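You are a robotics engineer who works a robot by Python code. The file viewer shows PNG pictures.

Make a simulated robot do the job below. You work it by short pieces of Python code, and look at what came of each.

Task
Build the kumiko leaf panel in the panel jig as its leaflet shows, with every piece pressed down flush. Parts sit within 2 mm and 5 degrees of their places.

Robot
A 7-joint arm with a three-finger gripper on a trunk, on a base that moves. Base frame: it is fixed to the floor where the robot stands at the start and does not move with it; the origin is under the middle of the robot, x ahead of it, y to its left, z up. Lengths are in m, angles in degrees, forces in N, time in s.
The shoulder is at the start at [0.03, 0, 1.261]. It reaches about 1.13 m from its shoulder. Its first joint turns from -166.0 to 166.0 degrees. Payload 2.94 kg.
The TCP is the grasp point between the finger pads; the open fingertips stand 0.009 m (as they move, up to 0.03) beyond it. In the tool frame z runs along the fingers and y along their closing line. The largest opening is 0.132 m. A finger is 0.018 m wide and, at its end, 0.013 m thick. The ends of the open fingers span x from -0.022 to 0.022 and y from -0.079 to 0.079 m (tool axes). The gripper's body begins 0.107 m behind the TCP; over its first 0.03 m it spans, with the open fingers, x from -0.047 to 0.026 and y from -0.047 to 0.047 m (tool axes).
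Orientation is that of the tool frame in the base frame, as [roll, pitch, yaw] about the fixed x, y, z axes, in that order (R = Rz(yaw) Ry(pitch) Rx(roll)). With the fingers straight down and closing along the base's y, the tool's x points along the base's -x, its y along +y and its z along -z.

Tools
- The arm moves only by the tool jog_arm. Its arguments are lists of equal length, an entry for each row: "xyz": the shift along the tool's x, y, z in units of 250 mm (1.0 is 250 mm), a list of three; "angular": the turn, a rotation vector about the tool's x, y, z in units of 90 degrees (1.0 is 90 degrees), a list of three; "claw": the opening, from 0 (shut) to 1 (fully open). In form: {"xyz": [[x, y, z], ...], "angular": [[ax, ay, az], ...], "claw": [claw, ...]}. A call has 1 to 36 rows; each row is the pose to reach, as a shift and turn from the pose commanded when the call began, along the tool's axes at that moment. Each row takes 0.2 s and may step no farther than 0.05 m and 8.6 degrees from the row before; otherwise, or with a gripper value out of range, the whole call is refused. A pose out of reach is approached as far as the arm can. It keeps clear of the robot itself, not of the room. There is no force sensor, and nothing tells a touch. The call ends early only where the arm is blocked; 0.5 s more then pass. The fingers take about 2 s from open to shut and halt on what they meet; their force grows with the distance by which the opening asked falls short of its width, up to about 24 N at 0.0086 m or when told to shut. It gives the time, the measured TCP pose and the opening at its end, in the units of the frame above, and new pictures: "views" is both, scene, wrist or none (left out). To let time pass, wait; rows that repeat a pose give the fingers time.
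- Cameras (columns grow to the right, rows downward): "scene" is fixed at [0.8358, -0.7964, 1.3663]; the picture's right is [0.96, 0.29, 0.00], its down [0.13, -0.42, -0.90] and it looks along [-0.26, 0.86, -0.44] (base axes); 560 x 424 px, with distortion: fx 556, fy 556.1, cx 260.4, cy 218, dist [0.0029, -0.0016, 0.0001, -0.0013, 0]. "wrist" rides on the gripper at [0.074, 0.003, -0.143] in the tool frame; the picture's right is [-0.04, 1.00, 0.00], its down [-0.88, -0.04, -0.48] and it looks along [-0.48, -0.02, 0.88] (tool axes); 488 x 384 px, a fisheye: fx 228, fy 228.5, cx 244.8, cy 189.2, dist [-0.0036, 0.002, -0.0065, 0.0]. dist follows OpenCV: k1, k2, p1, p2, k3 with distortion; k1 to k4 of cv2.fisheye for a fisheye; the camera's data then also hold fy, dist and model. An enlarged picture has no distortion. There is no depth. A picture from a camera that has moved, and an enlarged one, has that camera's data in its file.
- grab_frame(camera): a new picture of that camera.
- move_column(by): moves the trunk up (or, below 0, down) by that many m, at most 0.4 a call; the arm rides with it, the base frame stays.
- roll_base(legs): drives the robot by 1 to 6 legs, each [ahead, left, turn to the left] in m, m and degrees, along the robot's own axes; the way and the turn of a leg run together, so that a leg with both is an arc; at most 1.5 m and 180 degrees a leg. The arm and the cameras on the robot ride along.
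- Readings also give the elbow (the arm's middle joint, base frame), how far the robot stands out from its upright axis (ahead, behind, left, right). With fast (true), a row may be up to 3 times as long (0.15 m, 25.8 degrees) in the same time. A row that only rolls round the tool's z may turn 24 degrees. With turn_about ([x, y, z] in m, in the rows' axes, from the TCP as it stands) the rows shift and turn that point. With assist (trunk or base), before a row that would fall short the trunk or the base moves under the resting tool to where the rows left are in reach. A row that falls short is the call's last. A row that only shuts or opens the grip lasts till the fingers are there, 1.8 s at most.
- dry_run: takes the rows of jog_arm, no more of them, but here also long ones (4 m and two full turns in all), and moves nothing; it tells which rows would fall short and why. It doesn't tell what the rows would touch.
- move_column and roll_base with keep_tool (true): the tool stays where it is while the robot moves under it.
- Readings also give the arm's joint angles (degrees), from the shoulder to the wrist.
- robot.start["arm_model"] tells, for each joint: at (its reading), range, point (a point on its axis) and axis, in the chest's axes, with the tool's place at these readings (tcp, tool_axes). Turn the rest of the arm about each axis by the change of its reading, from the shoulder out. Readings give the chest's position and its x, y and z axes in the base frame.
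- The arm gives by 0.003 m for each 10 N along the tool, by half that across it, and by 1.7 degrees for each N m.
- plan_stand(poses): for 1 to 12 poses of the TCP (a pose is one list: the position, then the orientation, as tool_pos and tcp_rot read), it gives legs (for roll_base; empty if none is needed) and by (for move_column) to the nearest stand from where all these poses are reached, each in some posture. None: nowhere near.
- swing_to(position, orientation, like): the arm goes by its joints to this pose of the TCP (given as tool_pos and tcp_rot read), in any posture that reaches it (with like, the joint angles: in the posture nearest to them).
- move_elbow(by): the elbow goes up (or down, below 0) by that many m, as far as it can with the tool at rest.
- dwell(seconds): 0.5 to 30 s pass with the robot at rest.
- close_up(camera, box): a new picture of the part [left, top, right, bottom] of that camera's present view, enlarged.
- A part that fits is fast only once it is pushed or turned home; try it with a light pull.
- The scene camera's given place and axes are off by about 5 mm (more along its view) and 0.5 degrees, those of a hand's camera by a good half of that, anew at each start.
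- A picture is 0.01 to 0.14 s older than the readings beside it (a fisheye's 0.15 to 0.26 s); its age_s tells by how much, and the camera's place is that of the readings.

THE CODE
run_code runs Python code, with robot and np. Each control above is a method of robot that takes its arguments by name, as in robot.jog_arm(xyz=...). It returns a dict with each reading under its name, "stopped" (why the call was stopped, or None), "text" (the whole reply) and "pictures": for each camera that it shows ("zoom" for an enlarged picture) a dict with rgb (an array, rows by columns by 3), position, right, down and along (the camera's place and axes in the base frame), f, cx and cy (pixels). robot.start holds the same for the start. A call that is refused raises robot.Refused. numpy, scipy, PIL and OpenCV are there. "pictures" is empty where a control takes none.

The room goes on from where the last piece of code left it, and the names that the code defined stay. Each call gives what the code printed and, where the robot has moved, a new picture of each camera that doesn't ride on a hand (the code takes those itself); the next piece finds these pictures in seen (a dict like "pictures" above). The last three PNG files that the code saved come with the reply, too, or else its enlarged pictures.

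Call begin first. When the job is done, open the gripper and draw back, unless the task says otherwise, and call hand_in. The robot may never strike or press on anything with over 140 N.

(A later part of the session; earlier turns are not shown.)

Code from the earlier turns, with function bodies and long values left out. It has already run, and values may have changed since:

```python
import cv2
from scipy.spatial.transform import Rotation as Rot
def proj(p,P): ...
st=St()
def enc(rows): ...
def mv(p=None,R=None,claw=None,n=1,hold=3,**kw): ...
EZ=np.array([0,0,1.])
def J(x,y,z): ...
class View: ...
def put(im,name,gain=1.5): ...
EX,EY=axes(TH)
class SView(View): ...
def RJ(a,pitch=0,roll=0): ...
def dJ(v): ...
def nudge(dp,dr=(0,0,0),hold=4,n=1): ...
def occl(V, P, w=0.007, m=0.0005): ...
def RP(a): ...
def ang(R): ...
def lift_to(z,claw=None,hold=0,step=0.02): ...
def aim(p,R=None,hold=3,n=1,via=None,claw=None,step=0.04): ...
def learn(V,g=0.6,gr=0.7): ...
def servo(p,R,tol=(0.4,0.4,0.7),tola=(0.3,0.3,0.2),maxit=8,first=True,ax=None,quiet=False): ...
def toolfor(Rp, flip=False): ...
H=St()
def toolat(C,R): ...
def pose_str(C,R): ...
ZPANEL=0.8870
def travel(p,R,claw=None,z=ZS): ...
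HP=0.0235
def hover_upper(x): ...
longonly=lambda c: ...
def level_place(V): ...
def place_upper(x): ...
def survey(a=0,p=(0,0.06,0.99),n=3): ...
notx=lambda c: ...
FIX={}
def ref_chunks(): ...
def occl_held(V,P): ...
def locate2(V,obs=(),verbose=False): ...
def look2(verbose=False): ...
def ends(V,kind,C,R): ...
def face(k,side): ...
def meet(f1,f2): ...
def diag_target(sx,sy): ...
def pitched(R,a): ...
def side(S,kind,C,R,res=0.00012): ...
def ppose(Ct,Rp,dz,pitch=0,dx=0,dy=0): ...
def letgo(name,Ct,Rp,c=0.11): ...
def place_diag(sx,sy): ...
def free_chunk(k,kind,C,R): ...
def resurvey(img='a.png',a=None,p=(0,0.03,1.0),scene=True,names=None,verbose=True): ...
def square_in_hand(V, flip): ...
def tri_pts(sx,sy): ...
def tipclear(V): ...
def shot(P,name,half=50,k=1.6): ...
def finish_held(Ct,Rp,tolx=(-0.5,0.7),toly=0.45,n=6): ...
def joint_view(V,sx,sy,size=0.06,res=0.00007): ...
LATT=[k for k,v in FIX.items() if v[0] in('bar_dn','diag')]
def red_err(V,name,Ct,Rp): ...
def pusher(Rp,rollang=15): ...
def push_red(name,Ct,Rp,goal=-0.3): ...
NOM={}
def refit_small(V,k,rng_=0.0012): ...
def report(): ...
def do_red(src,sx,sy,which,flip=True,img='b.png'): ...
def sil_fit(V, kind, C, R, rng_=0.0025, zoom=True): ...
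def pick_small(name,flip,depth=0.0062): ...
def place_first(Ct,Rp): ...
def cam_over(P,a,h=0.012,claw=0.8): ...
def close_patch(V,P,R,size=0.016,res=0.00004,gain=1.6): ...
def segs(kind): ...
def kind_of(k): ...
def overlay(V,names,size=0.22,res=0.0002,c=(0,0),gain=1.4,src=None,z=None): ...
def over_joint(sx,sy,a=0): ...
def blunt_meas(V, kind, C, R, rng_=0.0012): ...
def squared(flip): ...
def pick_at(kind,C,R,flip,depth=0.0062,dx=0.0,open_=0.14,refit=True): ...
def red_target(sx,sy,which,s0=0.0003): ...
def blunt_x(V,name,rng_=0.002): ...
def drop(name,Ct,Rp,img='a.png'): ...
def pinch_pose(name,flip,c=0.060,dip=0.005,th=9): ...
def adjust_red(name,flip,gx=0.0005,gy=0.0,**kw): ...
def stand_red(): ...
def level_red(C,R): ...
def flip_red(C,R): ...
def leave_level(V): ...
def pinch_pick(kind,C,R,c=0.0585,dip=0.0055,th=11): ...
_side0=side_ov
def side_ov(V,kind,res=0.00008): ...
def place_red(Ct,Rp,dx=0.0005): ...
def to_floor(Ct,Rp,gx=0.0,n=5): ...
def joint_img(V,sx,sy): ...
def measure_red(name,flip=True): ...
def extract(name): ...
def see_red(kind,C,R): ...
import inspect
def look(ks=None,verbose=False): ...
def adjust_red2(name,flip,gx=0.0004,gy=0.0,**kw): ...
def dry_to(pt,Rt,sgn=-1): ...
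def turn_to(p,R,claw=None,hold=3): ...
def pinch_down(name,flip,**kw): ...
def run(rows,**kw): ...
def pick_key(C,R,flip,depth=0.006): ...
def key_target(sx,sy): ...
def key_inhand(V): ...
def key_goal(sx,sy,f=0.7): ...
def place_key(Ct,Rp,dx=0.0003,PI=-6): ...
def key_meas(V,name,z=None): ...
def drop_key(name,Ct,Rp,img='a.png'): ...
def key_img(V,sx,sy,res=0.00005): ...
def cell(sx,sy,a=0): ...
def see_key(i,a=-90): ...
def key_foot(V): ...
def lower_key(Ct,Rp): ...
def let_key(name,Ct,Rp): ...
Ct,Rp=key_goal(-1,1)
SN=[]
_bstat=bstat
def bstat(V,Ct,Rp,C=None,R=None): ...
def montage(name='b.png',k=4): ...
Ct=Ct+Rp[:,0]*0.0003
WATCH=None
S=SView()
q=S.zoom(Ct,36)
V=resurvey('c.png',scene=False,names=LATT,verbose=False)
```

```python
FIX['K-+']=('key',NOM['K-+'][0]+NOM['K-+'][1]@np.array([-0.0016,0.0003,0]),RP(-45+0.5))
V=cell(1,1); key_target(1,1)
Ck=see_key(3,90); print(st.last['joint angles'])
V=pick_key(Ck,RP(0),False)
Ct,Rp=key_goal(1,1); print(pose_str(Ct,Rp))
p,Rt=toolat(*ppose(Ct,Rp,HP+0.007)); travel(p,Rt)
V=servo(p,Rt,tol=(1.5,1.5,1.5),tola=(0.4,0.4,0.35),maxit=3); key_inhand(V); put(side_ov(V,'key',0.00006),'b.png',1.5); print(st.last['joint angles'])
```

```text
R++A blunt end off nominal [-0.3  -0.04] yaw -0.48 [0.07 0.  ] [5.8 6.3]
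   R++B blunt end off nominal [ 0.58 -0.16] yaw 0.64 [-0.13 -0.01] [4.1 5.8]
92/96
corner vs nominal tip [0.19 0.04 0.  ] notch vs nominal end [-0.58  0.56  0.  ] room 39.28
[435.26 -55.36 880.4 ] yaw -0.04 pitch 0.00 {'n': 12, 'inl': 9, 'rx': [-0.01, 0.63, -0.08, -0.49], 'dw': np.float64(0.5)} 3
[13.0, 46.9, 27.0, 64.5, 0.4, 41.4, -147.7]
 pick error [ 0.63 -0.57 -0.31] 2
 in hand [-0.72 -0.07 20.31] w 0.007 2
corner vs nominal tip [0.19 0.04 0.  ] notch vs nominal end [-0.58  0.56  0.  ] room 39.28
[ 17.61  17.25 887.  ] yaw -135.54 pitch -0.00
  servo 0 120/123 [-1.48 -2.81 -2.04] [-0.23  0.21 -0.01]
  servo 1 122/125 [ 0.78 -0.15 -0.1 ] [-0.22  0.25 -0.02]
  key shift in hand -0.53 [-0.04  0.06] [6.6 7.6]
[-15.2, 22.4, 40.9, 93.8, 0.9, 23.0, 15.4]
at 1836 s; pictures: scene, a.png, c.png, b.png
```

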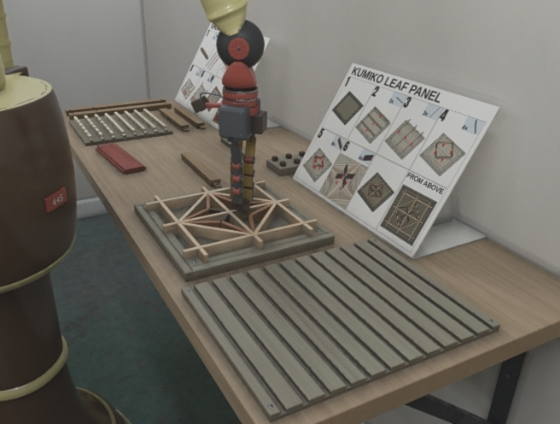

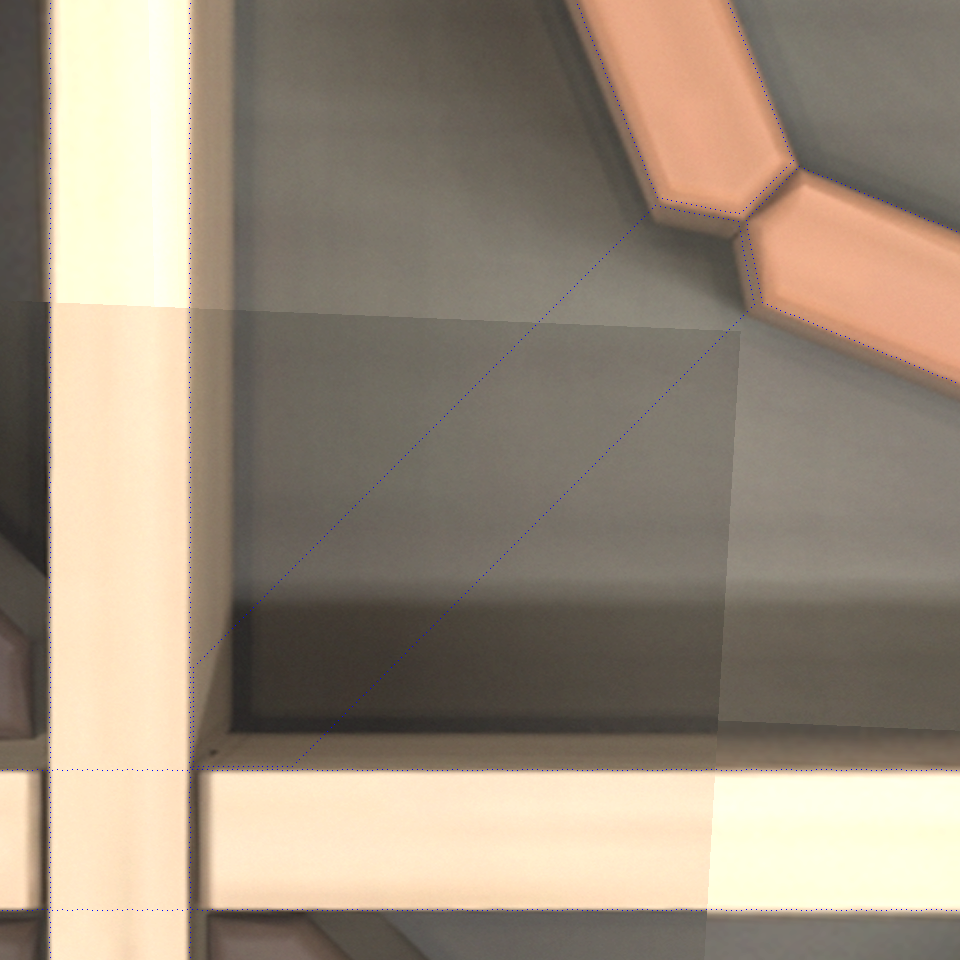

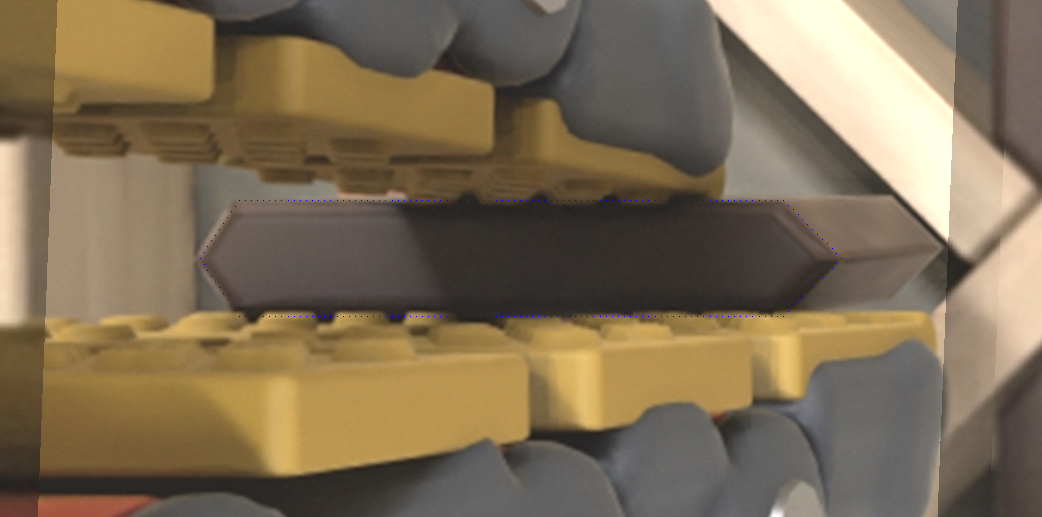

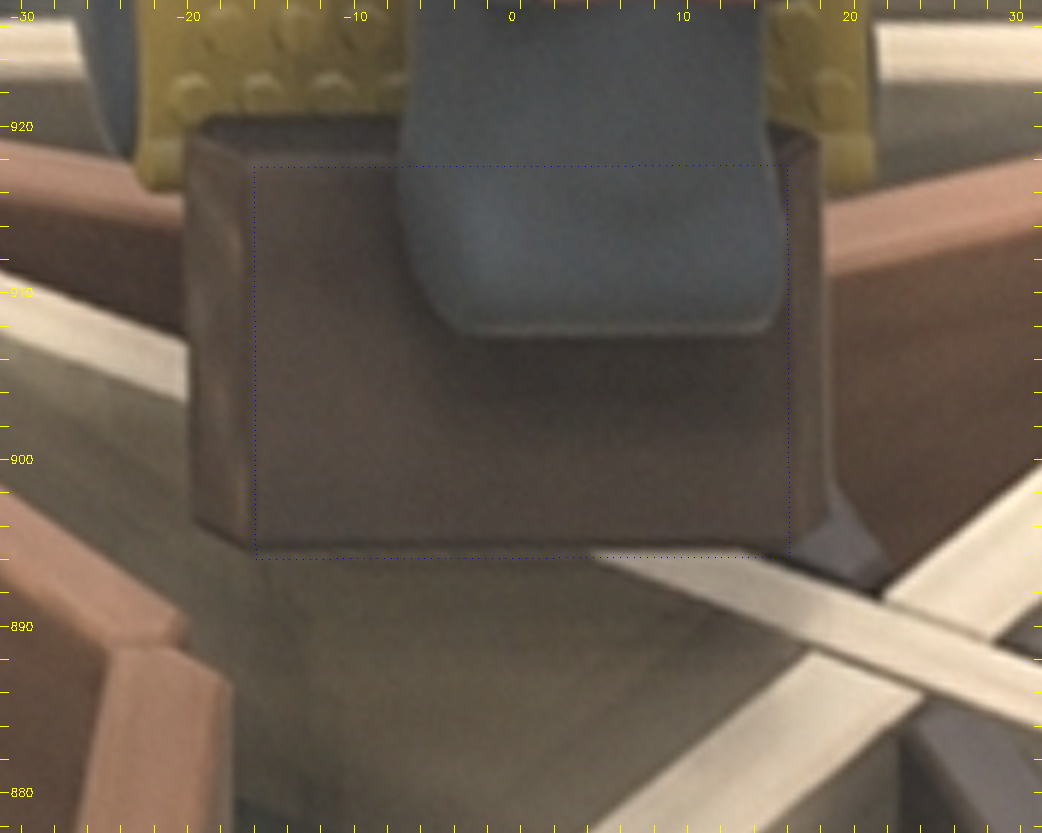

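```python
H.R=H.R@Rot.from_rotvec([0.0013/HP,0,0]).as_matrix()
d=key_foot(V)
if abs(d[1])<0.0006: H.R=H.R@Rot.from_rotvec([d[1]/HP,0,0]).as_matrix()
print(Rot.from_matrix(H.R@toolfor(np.eye(3),False)).as_rotvec(degrees=True))
p,Rt=toolat(*ppose(Ct,Rp,HP+0.006))
V=servo(p,Rt,tol=(1.5,1.5,1.5),tola=(0.4,0.4,0.35),maxit=3); put(side_ov(V,'key',0.00006),'b.png',1.5)
```

```text
foot offset [0.32 0.29] [ 5.2 28. ]
[ 3.8731 -0.2453 -0.0417]
  servo 0 121/123 [-0.24  0.19 -0.19] [ 0.33  0.14 -0.03]
at 1837 s; pictures: scene, c.png, b.png
```

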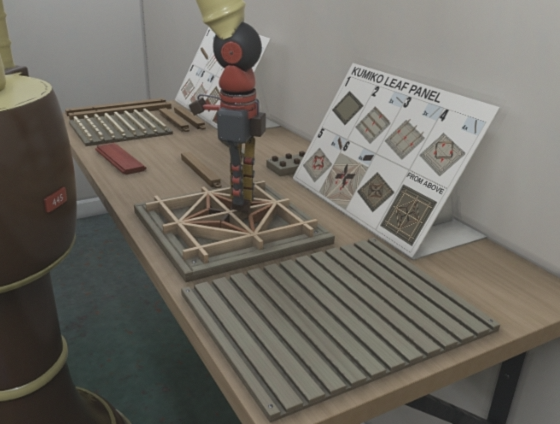

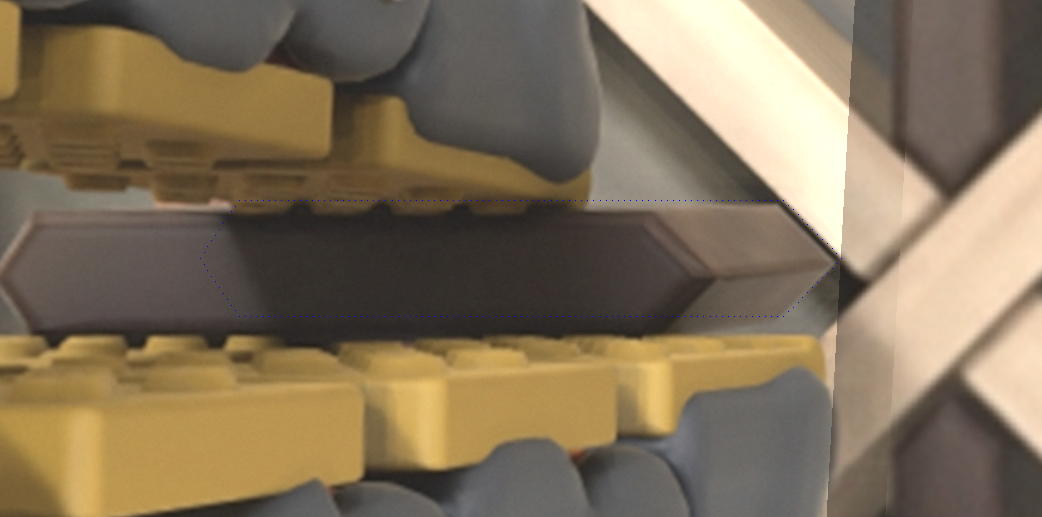

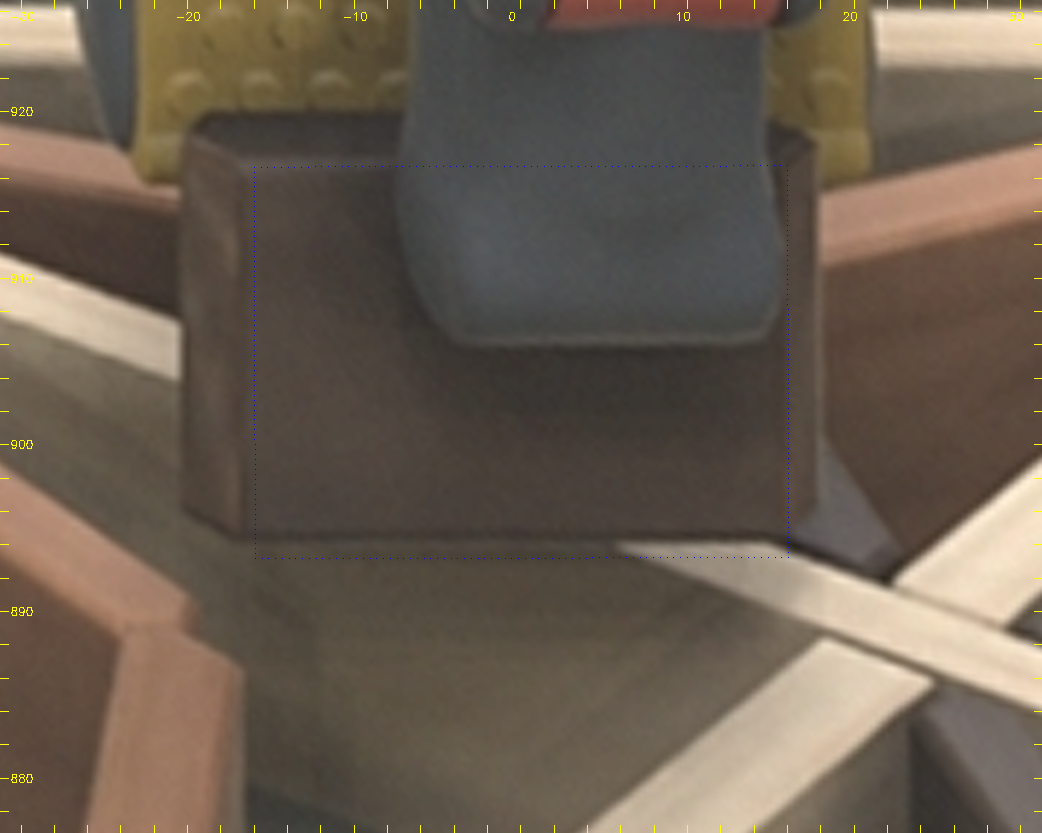

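```python
H.R=H.R@Rot.from_rotvec([-0.00029/HP,0,0]).as_matrix()
Ct=Ct+Rp[:,0]*0.0001
V=place_key(Ct,Rp,dx=0.0002)
```

```text
feet -x [-1.36 -0.27  1.8 ] +x [-1.57 -0.23 -2.17] load [-0.7  0.1 -0.1] 115/118
  feet -x [ 0.41 -0.35  1.81] +x [ 0.2  -0.27 -2.2 ] load [-0.1  0.2 -0.1] 110/118
  feet -x [ 0.34 -0.16 -3.63] +x [ 0.34 -0.18 -3.87] load [-0.4  0.3 -0. ] 100/116
at 1844 s; pictures: scene, a.png
```

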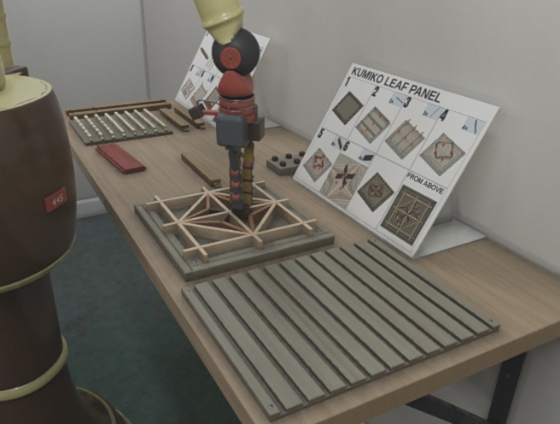

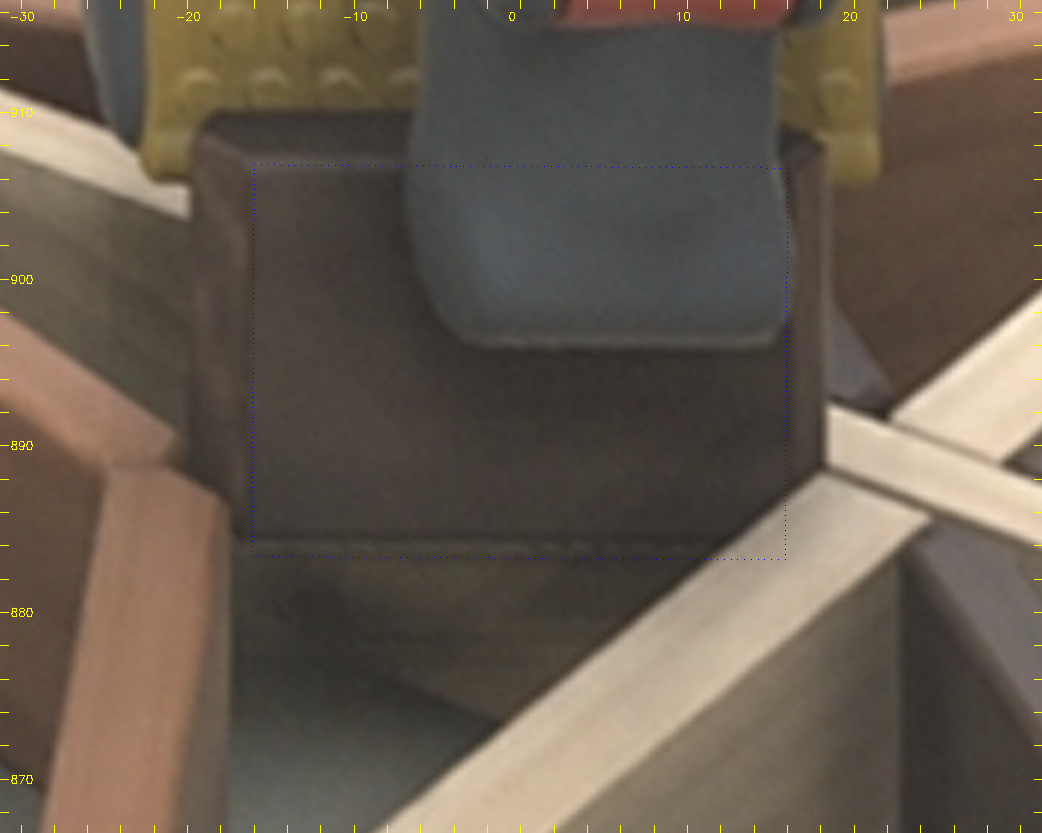

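```python
nudge(-EZ*0.0098,n=6,hold=3); V=look(); bstat(V,Ct,Rp); print(tipclear(V)); put(side_ov(V,'key',0.00006),'b.png',1.5)
let_key('K++',Ct,Rp); V=cell(1,1)
S=SView(); q=S.zoom(J(0,0,ZPANEL),46); put(q['rgb'],'c.png',1.8)
```

```text
feet -x [  0.27  -0.   -14.41] +x [  0.27  -0.03 -14.66] load [-0.2  0.1  1. ] 92/110
0.002778911189406985
   R++A blunt end off nominal [-0.09 -0.66] yaw -0.3 [ 0.05 -0.  ] [5.8 7.4]
   R++B blunt end off nominal [0.84 0.45] yaw 0.29 [-0.13  0.02] [5.7 6.2]
78/95
at 1853 s; pictures: scene, b.png, a.png, c.png
```

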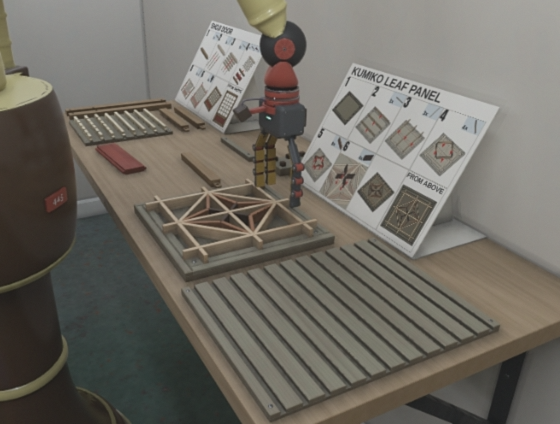

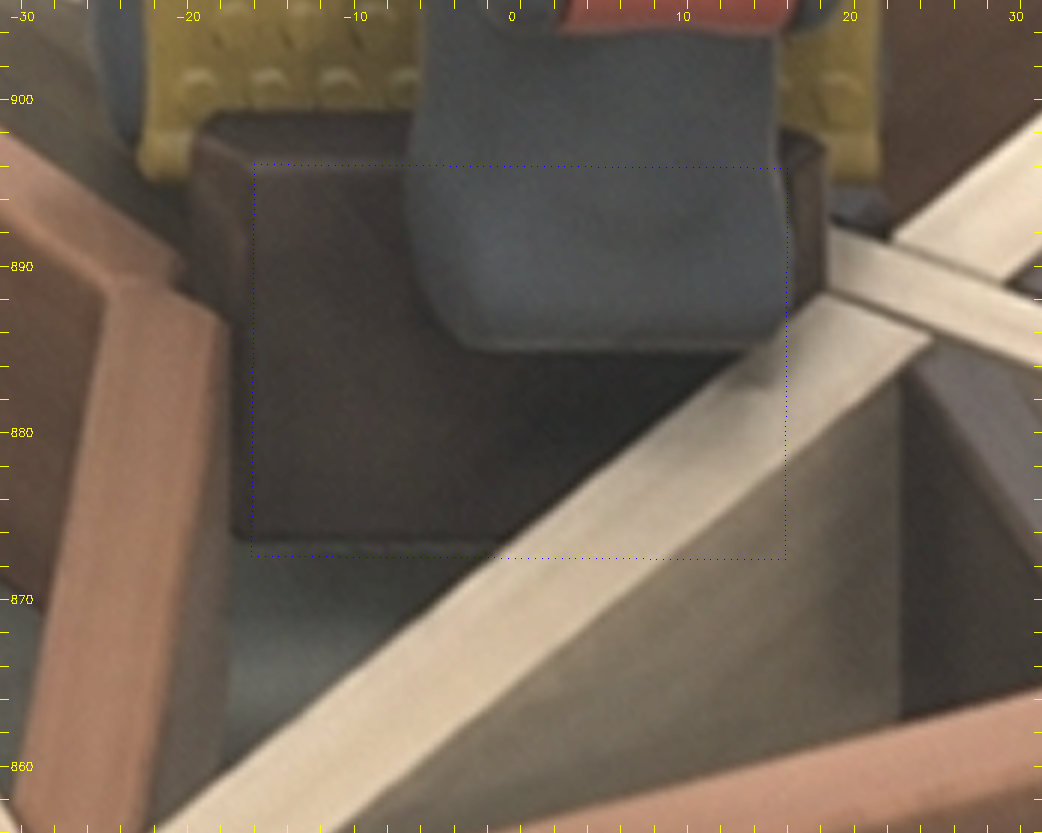

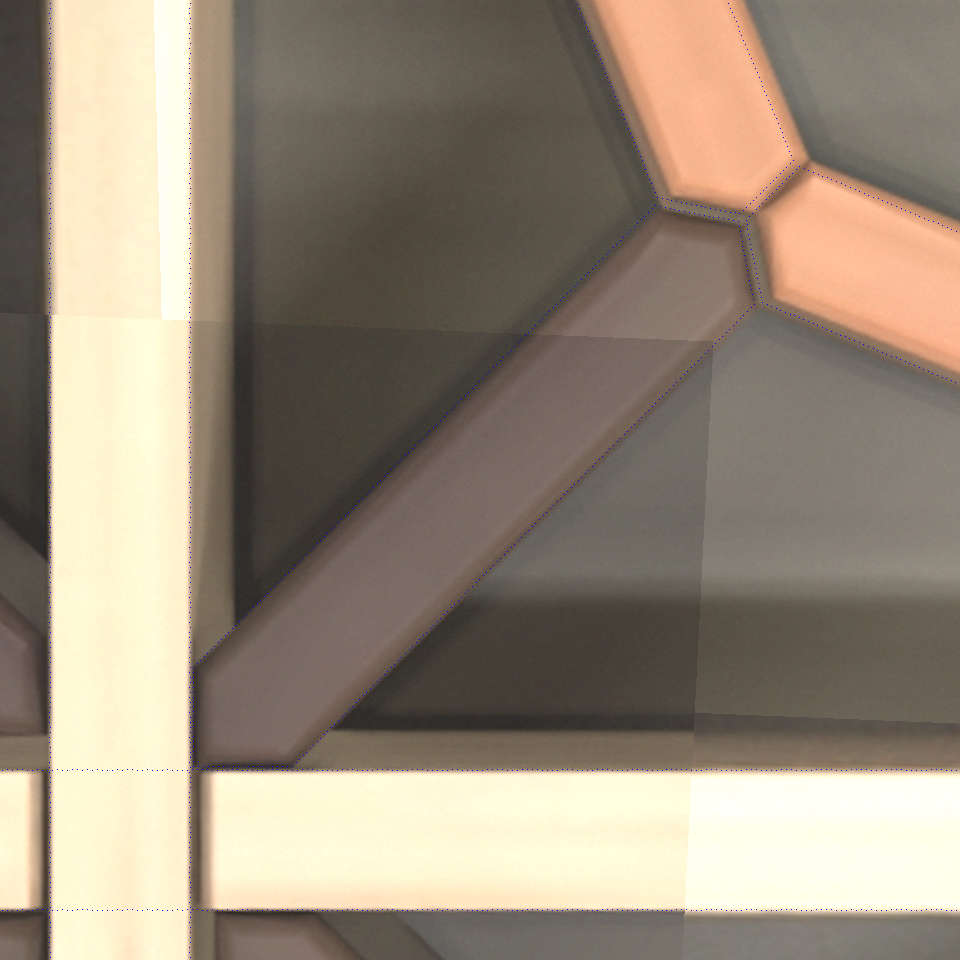

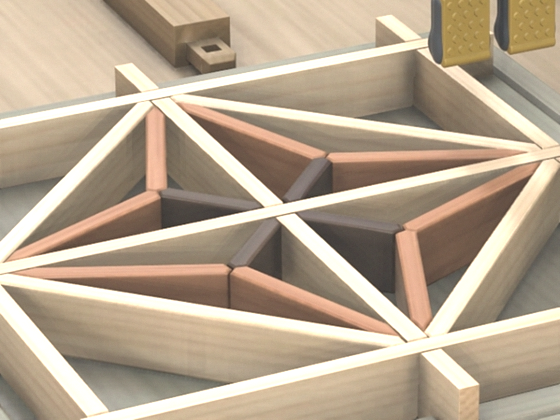

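```python
FIX['K++']=('key',NOM['K++'][0],NOM['K++'][1])
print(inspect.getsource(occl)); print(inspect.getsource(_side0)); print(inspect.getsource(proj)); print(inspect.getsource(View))
print(np.round(RJ(0).T@np.array([EX,EY,EZ]).T,2))
```

```text
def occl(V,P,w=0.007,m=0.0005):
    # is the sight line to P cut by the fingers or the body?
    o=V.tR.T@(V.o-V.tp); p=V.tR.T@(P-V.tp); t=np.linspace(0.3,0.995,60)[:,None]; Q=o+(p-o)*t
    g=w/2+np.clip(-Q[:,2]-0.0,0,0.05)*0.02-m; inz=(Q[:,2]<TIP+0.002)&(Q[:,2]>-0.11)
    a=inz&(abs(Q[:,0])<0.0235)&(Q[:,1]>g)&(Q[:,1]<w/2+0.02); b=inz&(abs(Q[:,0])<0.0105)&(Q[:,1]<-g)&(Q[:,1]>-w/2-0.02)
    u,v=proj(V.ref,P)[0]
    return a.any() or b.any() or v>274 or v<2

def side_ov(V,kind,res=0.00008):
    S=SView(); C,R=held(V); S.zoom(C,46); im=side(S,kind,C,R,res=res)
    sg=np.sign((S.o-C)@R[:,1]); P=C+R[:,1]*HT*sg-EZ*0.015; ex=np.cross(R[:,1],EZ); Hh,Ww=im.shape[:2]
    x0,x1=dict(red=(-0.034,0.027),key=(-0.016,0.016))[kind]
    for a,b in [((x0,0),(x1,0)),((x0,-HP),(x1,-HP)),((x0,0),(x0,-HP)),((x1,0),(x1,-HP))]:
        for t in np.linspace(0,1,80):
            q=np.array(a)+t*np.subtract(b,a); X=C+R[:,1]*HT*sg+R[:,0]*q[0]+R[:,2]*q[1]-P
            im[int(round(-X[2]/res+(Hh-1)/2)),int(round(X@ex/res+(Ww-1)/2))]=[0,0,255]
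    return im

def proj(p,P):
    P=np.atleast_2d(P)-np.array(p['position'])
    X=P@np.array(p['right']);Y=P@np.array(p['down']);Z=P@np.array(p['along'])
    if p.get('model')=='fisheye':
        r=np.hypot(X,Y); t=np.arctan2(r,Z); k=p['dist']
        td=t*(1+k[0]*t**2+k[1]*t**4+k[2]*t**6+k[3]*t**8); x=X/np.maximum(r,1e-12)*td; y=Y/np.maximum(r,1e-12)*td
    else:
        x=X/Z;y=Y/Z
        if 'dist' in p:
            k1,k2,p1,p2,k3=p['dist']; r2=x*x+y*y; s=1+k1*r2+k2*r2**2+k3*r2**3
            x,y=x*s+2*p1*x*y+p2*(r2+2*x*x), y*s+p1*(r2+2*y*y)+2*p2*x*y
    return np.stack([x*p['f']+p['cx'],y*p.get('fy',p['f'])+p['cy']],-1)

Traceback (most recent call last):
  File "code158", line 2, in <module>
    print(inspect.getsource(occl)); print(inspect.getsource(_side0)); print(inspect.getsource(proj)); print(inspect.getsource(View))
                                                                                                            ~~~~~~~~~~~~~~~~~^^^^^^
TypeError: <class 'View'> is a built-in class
at 1853 s; pictures: none, as the robot has not moved
```

```python
def push_R(sx,sy,ro=12,dyaw=0):
    n='+-'[sx<0]+'+-'[sy<0]; a=ang(NOM['K'+n][1]); R=RJ(a-180+dyaw)
    R2=R@Rot.from_euler('x',-ro,degrees=True).as_matrix()
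    return R2
R=push_R(-1,1); print('tool y',np.round(dJ(R[:,1]),3),'tool z',np.round(dJ(R[:,2]),3))
def dry_seq(pt,Rt,da):
    n=int(abs(da)//70)+1; wps=[(st.p+EZ*0.03,st.R)]
    for i in range(1,n): wps.append((st.p+(pt+EZ*0.06-st.p)*i/n+EZ*0.02,Rot.from_euler('z',da*i/n,degrees=True).as_matrix()@st.R))
    wps+=[(pt+EZ*0.05+st.off,st.roff@Rt),(pt+st.off,st.roff@Rt)]
    return robot.dry_run(**enc([(w[0],w[1],0.1) for w in wps]))['text']
for dy in (0,-5):
    print(dy,dry_seq(J(-0.02,0.02,0.91),push_R(-1,1,12,dy),135+dy)[:150])
print(dry_seq(J(-0.02,0.02,0.91),push_R(-1,1,12),-225)[:150])
```

```text
tool y [ 0.692 -0.692  0.208] tool z [ 0.147 -0.147 -0.978]
0 every row is in reach
-5 every row is in reach
every row is in reach
at 1853 s; pictures: scene
```

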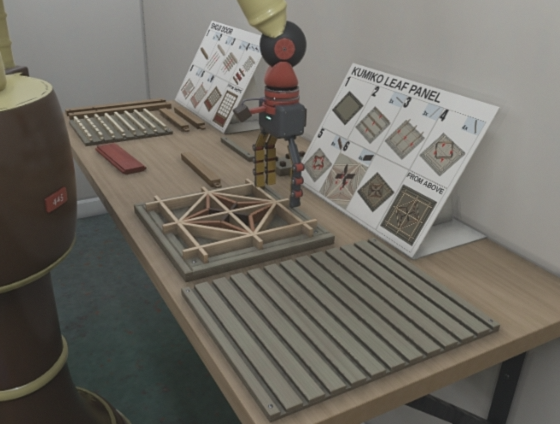

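```python
TIPW=0.028; CW=0.38; WW=CW*0.132
def push_pose(sx,sy,gap,dip,ro=12):
    n='+-'[sx<0]+'+-'[sy<0]; u=NOM['K'+n][1][:,0]; Rt=push_R(sx,sy,ro)
    P=J(sx*0.03105,sy*0.03105,ZPANEL)-u*(0.0038+0.0037+gap)-EZ*dip
    return P-Rt@np.array([0,-WW/2,TIPW]),Rt,P
pt,Rt,P=push_pose(-1,-1,0.003,-0.014)
travel(pt,RJ(-135),CW); aim(np.array([pt[0],pt[1],0.955]),Rt,hold=1)
V=servo(pt,Rt,tol=(1.5,1.5,1.5),tola=(0.5,0.5,0.5),maxit=3); print(st.last['joint angles'],st.last['gripper_width'])
def finger_side(V,xs,res=0.00008):
    # scene picture laid on the tool's y-z plane at tool x = xs
    S=SView(); P=V.tp+V.tR@np.array([xs,-WW/2,TIPW]); S.zoom(P,40)
    im=np.clip(S.rect(P,V.tR[:,1],-V.tR[:,2],0.05,0.04,res)*1.3,0,255).astype(np.uint8); h,w=im.shape[:2]
    im[h//2,::4]=[0,0,255]; im[::4,w//2]=[0,0,255]
    for k in range(-20,21,5):
        im[h//2-6:h//2+6,int(w//2+k/1000/res)]=[255,0,0]
        if abs(k)<20: im[int(h//2+k/1000/res),w//2-6:w//2+6]=[255,0,0]
    return im
sg=np.sign((SView().o-V.tp)@V.tR[:,0]); print(sg)
put(finger_side(V,sg*0.009),'a.png',1.5)
Pw=V.tp+V.tR@np.array([0.009,-WW/2,TIPW]); q=V.zoom(Pw,30); im=q['rgb'].copy(); u,v=proj(q,Pw)[0]; cv2.drawMarker(im,(int(round(u)),int(round(v))),(0,0,255),cv2.MARKER_CROSS,14,1); put(im,'b.png',1.8)
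```

```text
servo 0 109/129 [-0.18  0.21  0.06] [-0.09 -0.17  0.26]
[-20.2, 1.5, 64.4, 96.1, -34.1, 7.9, 144.4] 0.05
-1.0
at 1860 s; pictures: scene, a.png, b.png
```

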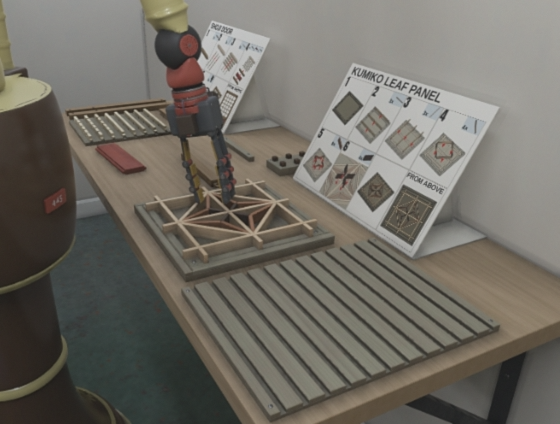

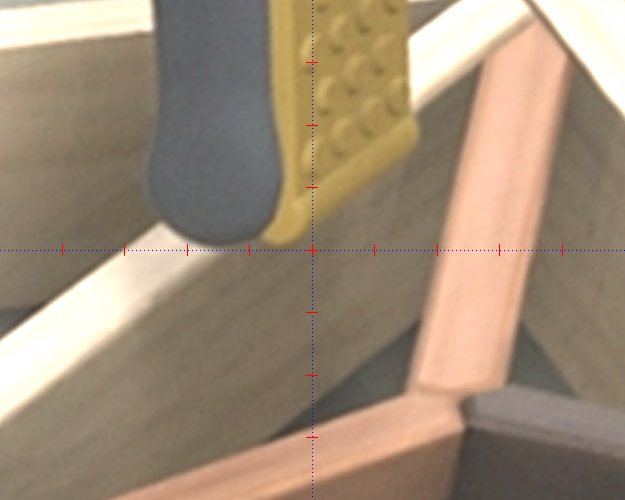

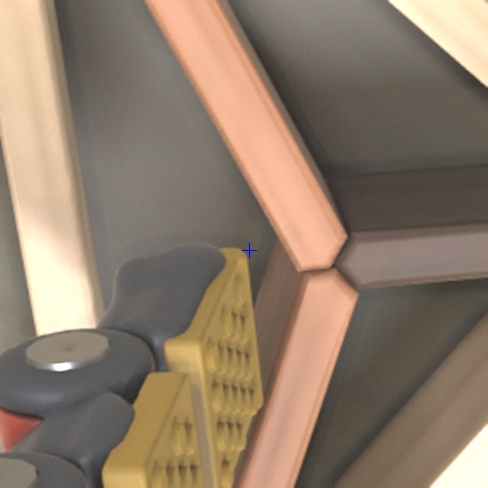

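```python
TIPW=0.0276
def pad_now(V,sx,sy,claw=None):
    n='+-'[sx<0]+'+-'[sy<0]; R0=NOM['K'+n][1]; w=(st.claw if claw is None else claw)*0.132
    P=V.tp+V.tR@np.array([0,-w/2-0.0004,TIPW]); e=R0.T@(P-J(sx*0.03105,sy*0.03105,ZPANEL))*1000
    D=V.tp+V.tR@np.array([0,w/2,TIPW]); return np.array([-e[0]-7.5,e[1],-e[2],(D[2]-ZPANEL)*1000])   # gap, side, dip, other fingers' clearance
def snap(V,sx,sy):
    n='+-'[sx<0]+'+-'[sy<0]; V.zoom(J(sx*0.031,sy*0.031,ZPANEL),26)
    SN.append(overlay(V,['R'+n+'A','R'+n+'B','K'+n],size=0.024,res=0.00005,c=(sx*0.031,sy*0.031),src=NOM,z=ZPANEL-0.0006,gain=1.7))
def dip_in(sx,sy,gap=0.0028,side=0):
    n='+-'[sx<0]+'+-'[sy<0]; s=NOM['K'+n][1][:,1]*side
    pt,Rt,P=push_pose(sx,sy,gap,-0.005); V=servo(pt+s,Rt,tol=(0.8,0.8,1.2),tola=(0.6,0.6,0.6),maxit=5,quiet=True); print('gap,side,dip,clear',np.round(pad_now(V,sx,sy),2),V.ok)
    for dip in (0.002,0.0065):
        pt,Rt,P=push_pose(sx,sy,gap,dip); aim(pt+s,n=3); V=look(); g=pad_now(V,sx,sy); print('gap,side,dip,clear',np.round(g,2),V.ok)
        if g[2]<dip*1000-2.2: aim(pt+EZ*0.012,n=2); raise RuntimeError('held up')
        learn(V,0.4,0)
    return V
SN.clear(); V=dip_in(-1,-1); snap(V,-1,-1); montage('a.png',3); put(finger_side(V,-0.009),'b.png',1.5)
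```

```text
gap,side,dip,clear [ 3.18  0.38 -4.8  15.36] 104/122
gap,side,dip,clear [4.37 0.52 0.73 9.91] 97/118
gap,side,dip,clear [ 3.83 -0.38  5.52  5.13] 97/114
at 1864 s; pictures: scene, a.png, b.png
```

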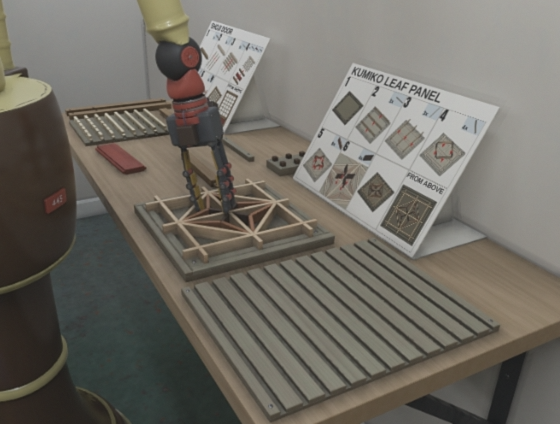

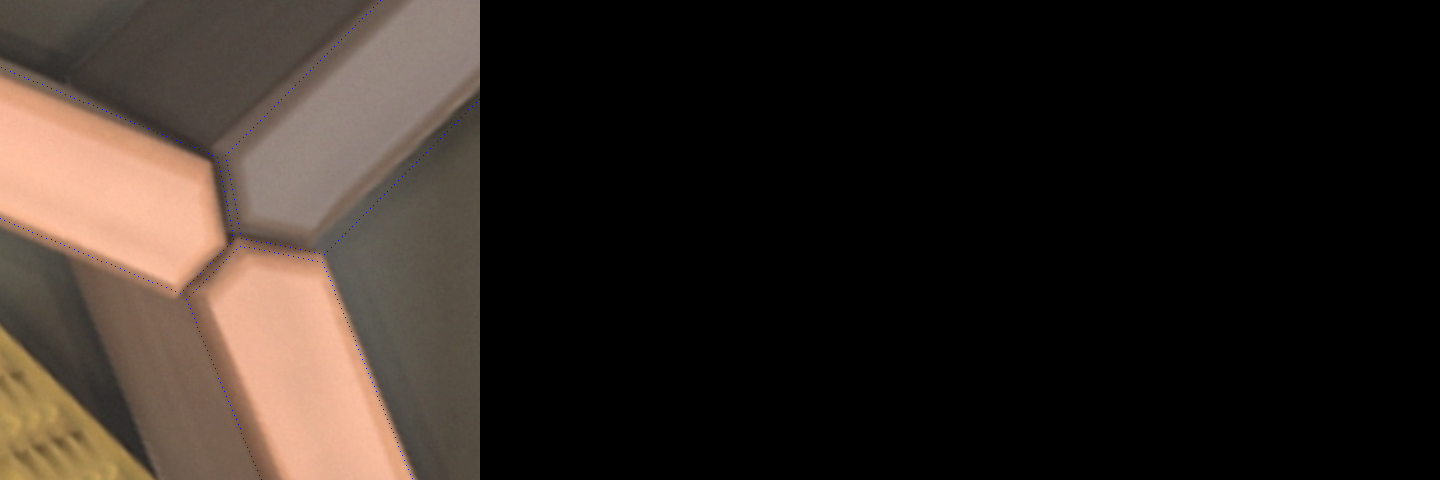

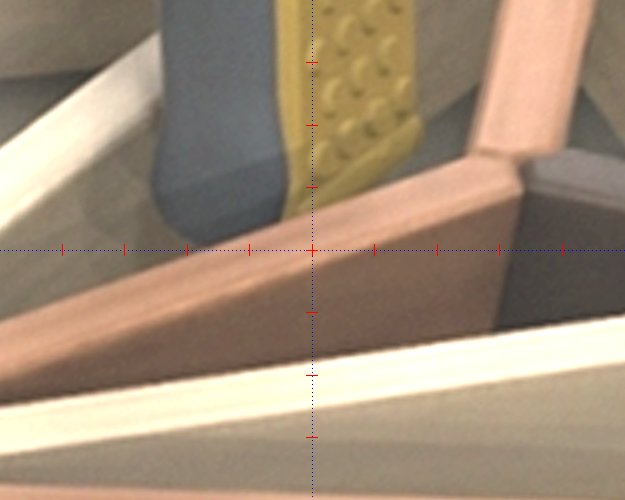

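```python
nudge(-st.R[:,2]*0.014,n=3,hold=0); lift_to(0.965); mv(None,st.roff@RJ(-135),hold=0)
V=resurvey('c.png',scene=False,names=LATT,verbose=False); print(st.last['joint angles'],V.ok)
for k in LATT:
    kind,C,R=FIX[k]; print(k,np.round(dJ(C-NOM[k][0])[:2]*1000,2),round((ang(R)-ang(NOM[k][1])+90)%180-90,2))
ims={}
for s in ((-1,1),(1,1),(-1,-1),(1,-1)):
    n='+-'[s[0]<0]+'+-'[s[1]<0]; V=cam_over(J(s[0]*0.024,s[1]*0.024,ZPANEL),0,0.03,0.8); learn(V,0.7,0.7); print(n,V.ok)
    blunt_x(V,'R'+n+'A'); blunt_x(V,'R'+n+'B'); ims[s]=key_img(V,*s,res=0.00007)
put(np.vstack([np.hstack([ims[(-1,1)],ims[(1,1)]]),np.hstack([ims[(-1,-1)],ims[(1,-1)]])]),'a.png',1)
```

```text
[-17.8, 19.4, 32.5, 100.2, 0.3, 27.6, -26.9] 3
('y', -0.106) [-0.3  -0.26] -0.09
('y', 0) [-0.29 -0.45] -0.01
('y', 0.106) [ 0.31 -0.21] -0.08
('x', -0.106) [-0.36 -0.25] -0.02
('x', 0) [-0.36 -0.33] 0.01
('x', 0.106) [-0.1  -0.42] 0.01
D-+ [-0.04  0.24] -0.05
D+- [ 0.26 -0.19] -0.28
D++ [-0.19 -0.11] 0.08
D-- [-0.3  -0.33] 0.11
-+ 93/99
   R-+A blunt end off nominal [0.02 0.74] yaw -0.06 [-0.   -0.08] [10.  7.]
   R-+B blunt end off nominal [ 0.71 -0.81] yaw 0.28 [0.1 0. ] [6.6 7.7]
++ 92/98
   R++A blunt end off nominal [-0.31 -0.02] yaw -0.19 [0.06 0.01] [5.3 6.2]
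   R++B blunt end off nominal [-0.68 -0.19] yaw 0.34 [-0.    1.08] [6.  5.5]
-- 121/123
   R--A blunt end off nominal [-0.28 -0.45] yaw 0.17 [0.22 0.01] [5.1 6. ]
   R--B blunt end off nominal [0.76 0.67] yaw -0.11 [0.  0.1] [7.1 5.1]
+- 118/119
   R+-A blunt end off nominal [0.84 0.98] yaw -0.86 [ 0.01 -0.04] [6.  5.7]
   R+-B blunt end off nominal [ 0.62 -0.32] yaw -0.16 [-0.2   0.07] [4.6 5.1]
at 1887 s; pictures: scene, c.png, a.png
```

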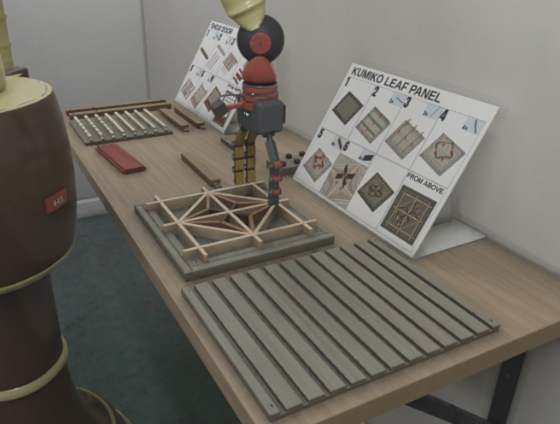

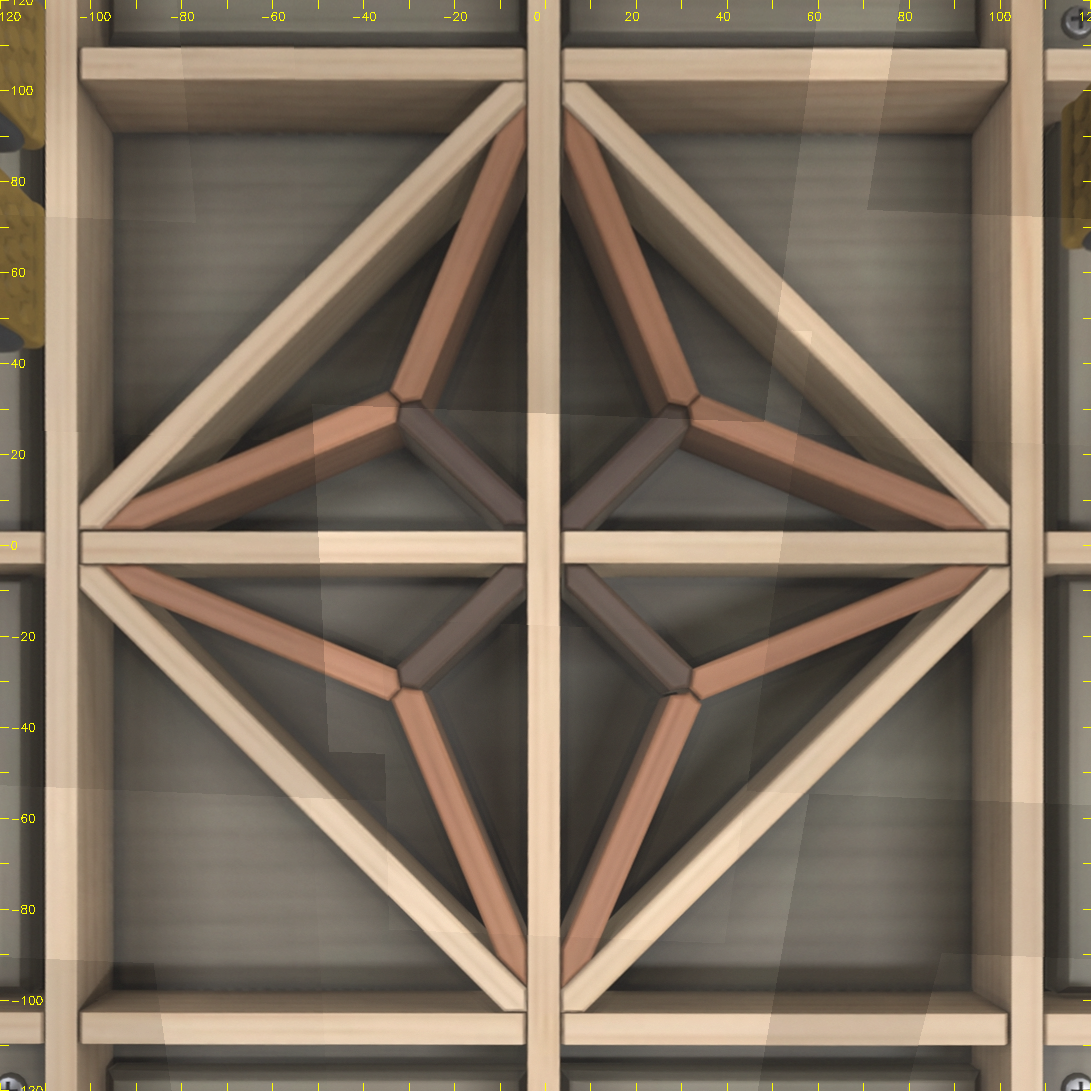

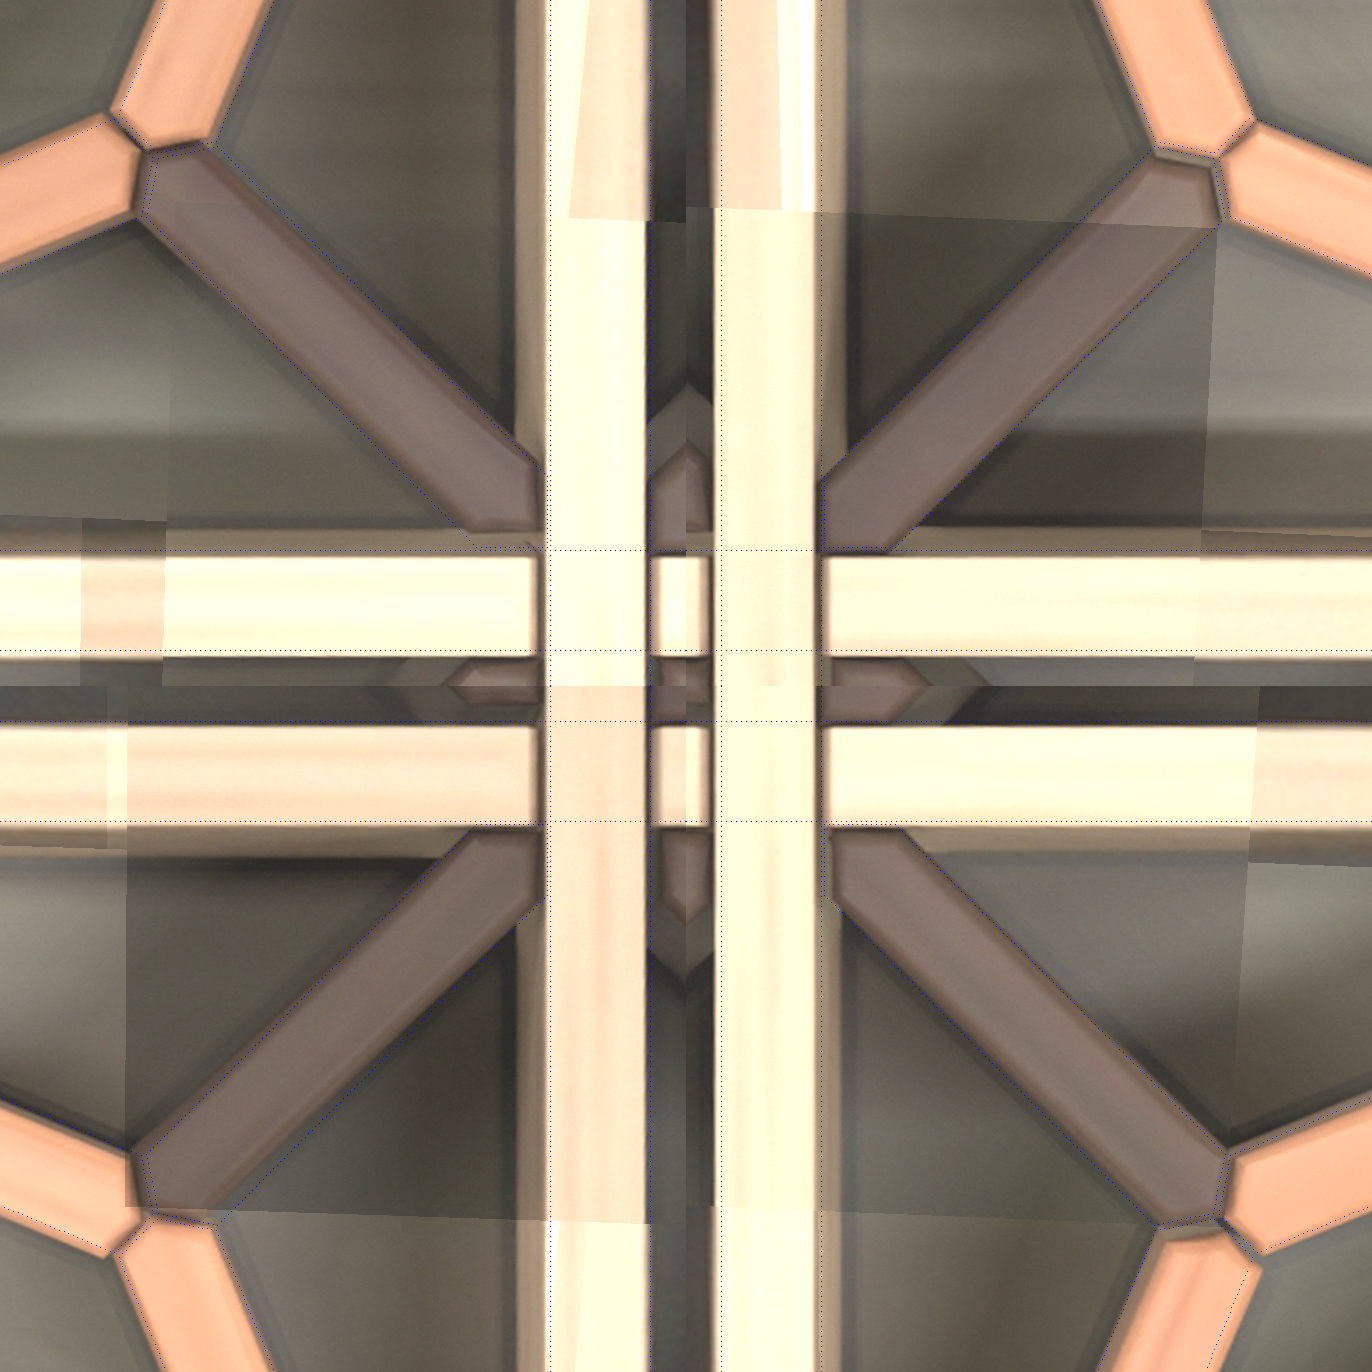

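```python
pt,Rt,P=push_pose(-1,1,0.003,-0.014)
travel(pt,RJ(115),CW); print(st.last['joint angles'])
aim(np.array([pt[0],pt[1],0.958]),push_R(-1,1,12,-20),hold=0); print(st.last['joint angles'])
aim(np.array([pt[0],pt[1],0.955]),Rt,hold=1); print(st.last['joint angles'])
V=servo(pt,Rt,tol=(1.5,1.5,1.5),tola=(0.5,0.5,0.5),maxit=3); print(st.last['joint angles'])
SN.clear(); V=dip_in(-1,1); snap(V,-1,1); montage('a.png',3)
S=SView(); q=S.zoom(P,40); put(q['rgb'],'b.png',1.5)
```

```text
[-20.1, 20.4, 36.2, 100.0, -0.2, 22.9, -139.6]
[-24.6, 25.6, 34.2, 94.5, -15.1, 34.7, -121.9]
[-25.9, 24.8, 34.8, 96.3, -21.3, 31.1, -134.8]
  servo 0 107/129 [-2.19  0.19 -0.92] [-0.21 -0.06  0.02]
  servo 1 104/127 [ 1.19 -0.31  0.57] [-0.22 -0.08 -0.01]
[-25.9, 27.2, 35.8, 94.8, -22.4, 29.4, -133.3]
gap,side,dip,clear [ 2.58 -0.15 -5.3  15.98] 99/122
gap,side,dip,clear [1.83 1.23 3.15 7.56] 98/119
gap,side,dip,clear [2.51 0.25 6.24 4.47] 94/115
at 1899 s; pictures: scene, a.png, b.png
```

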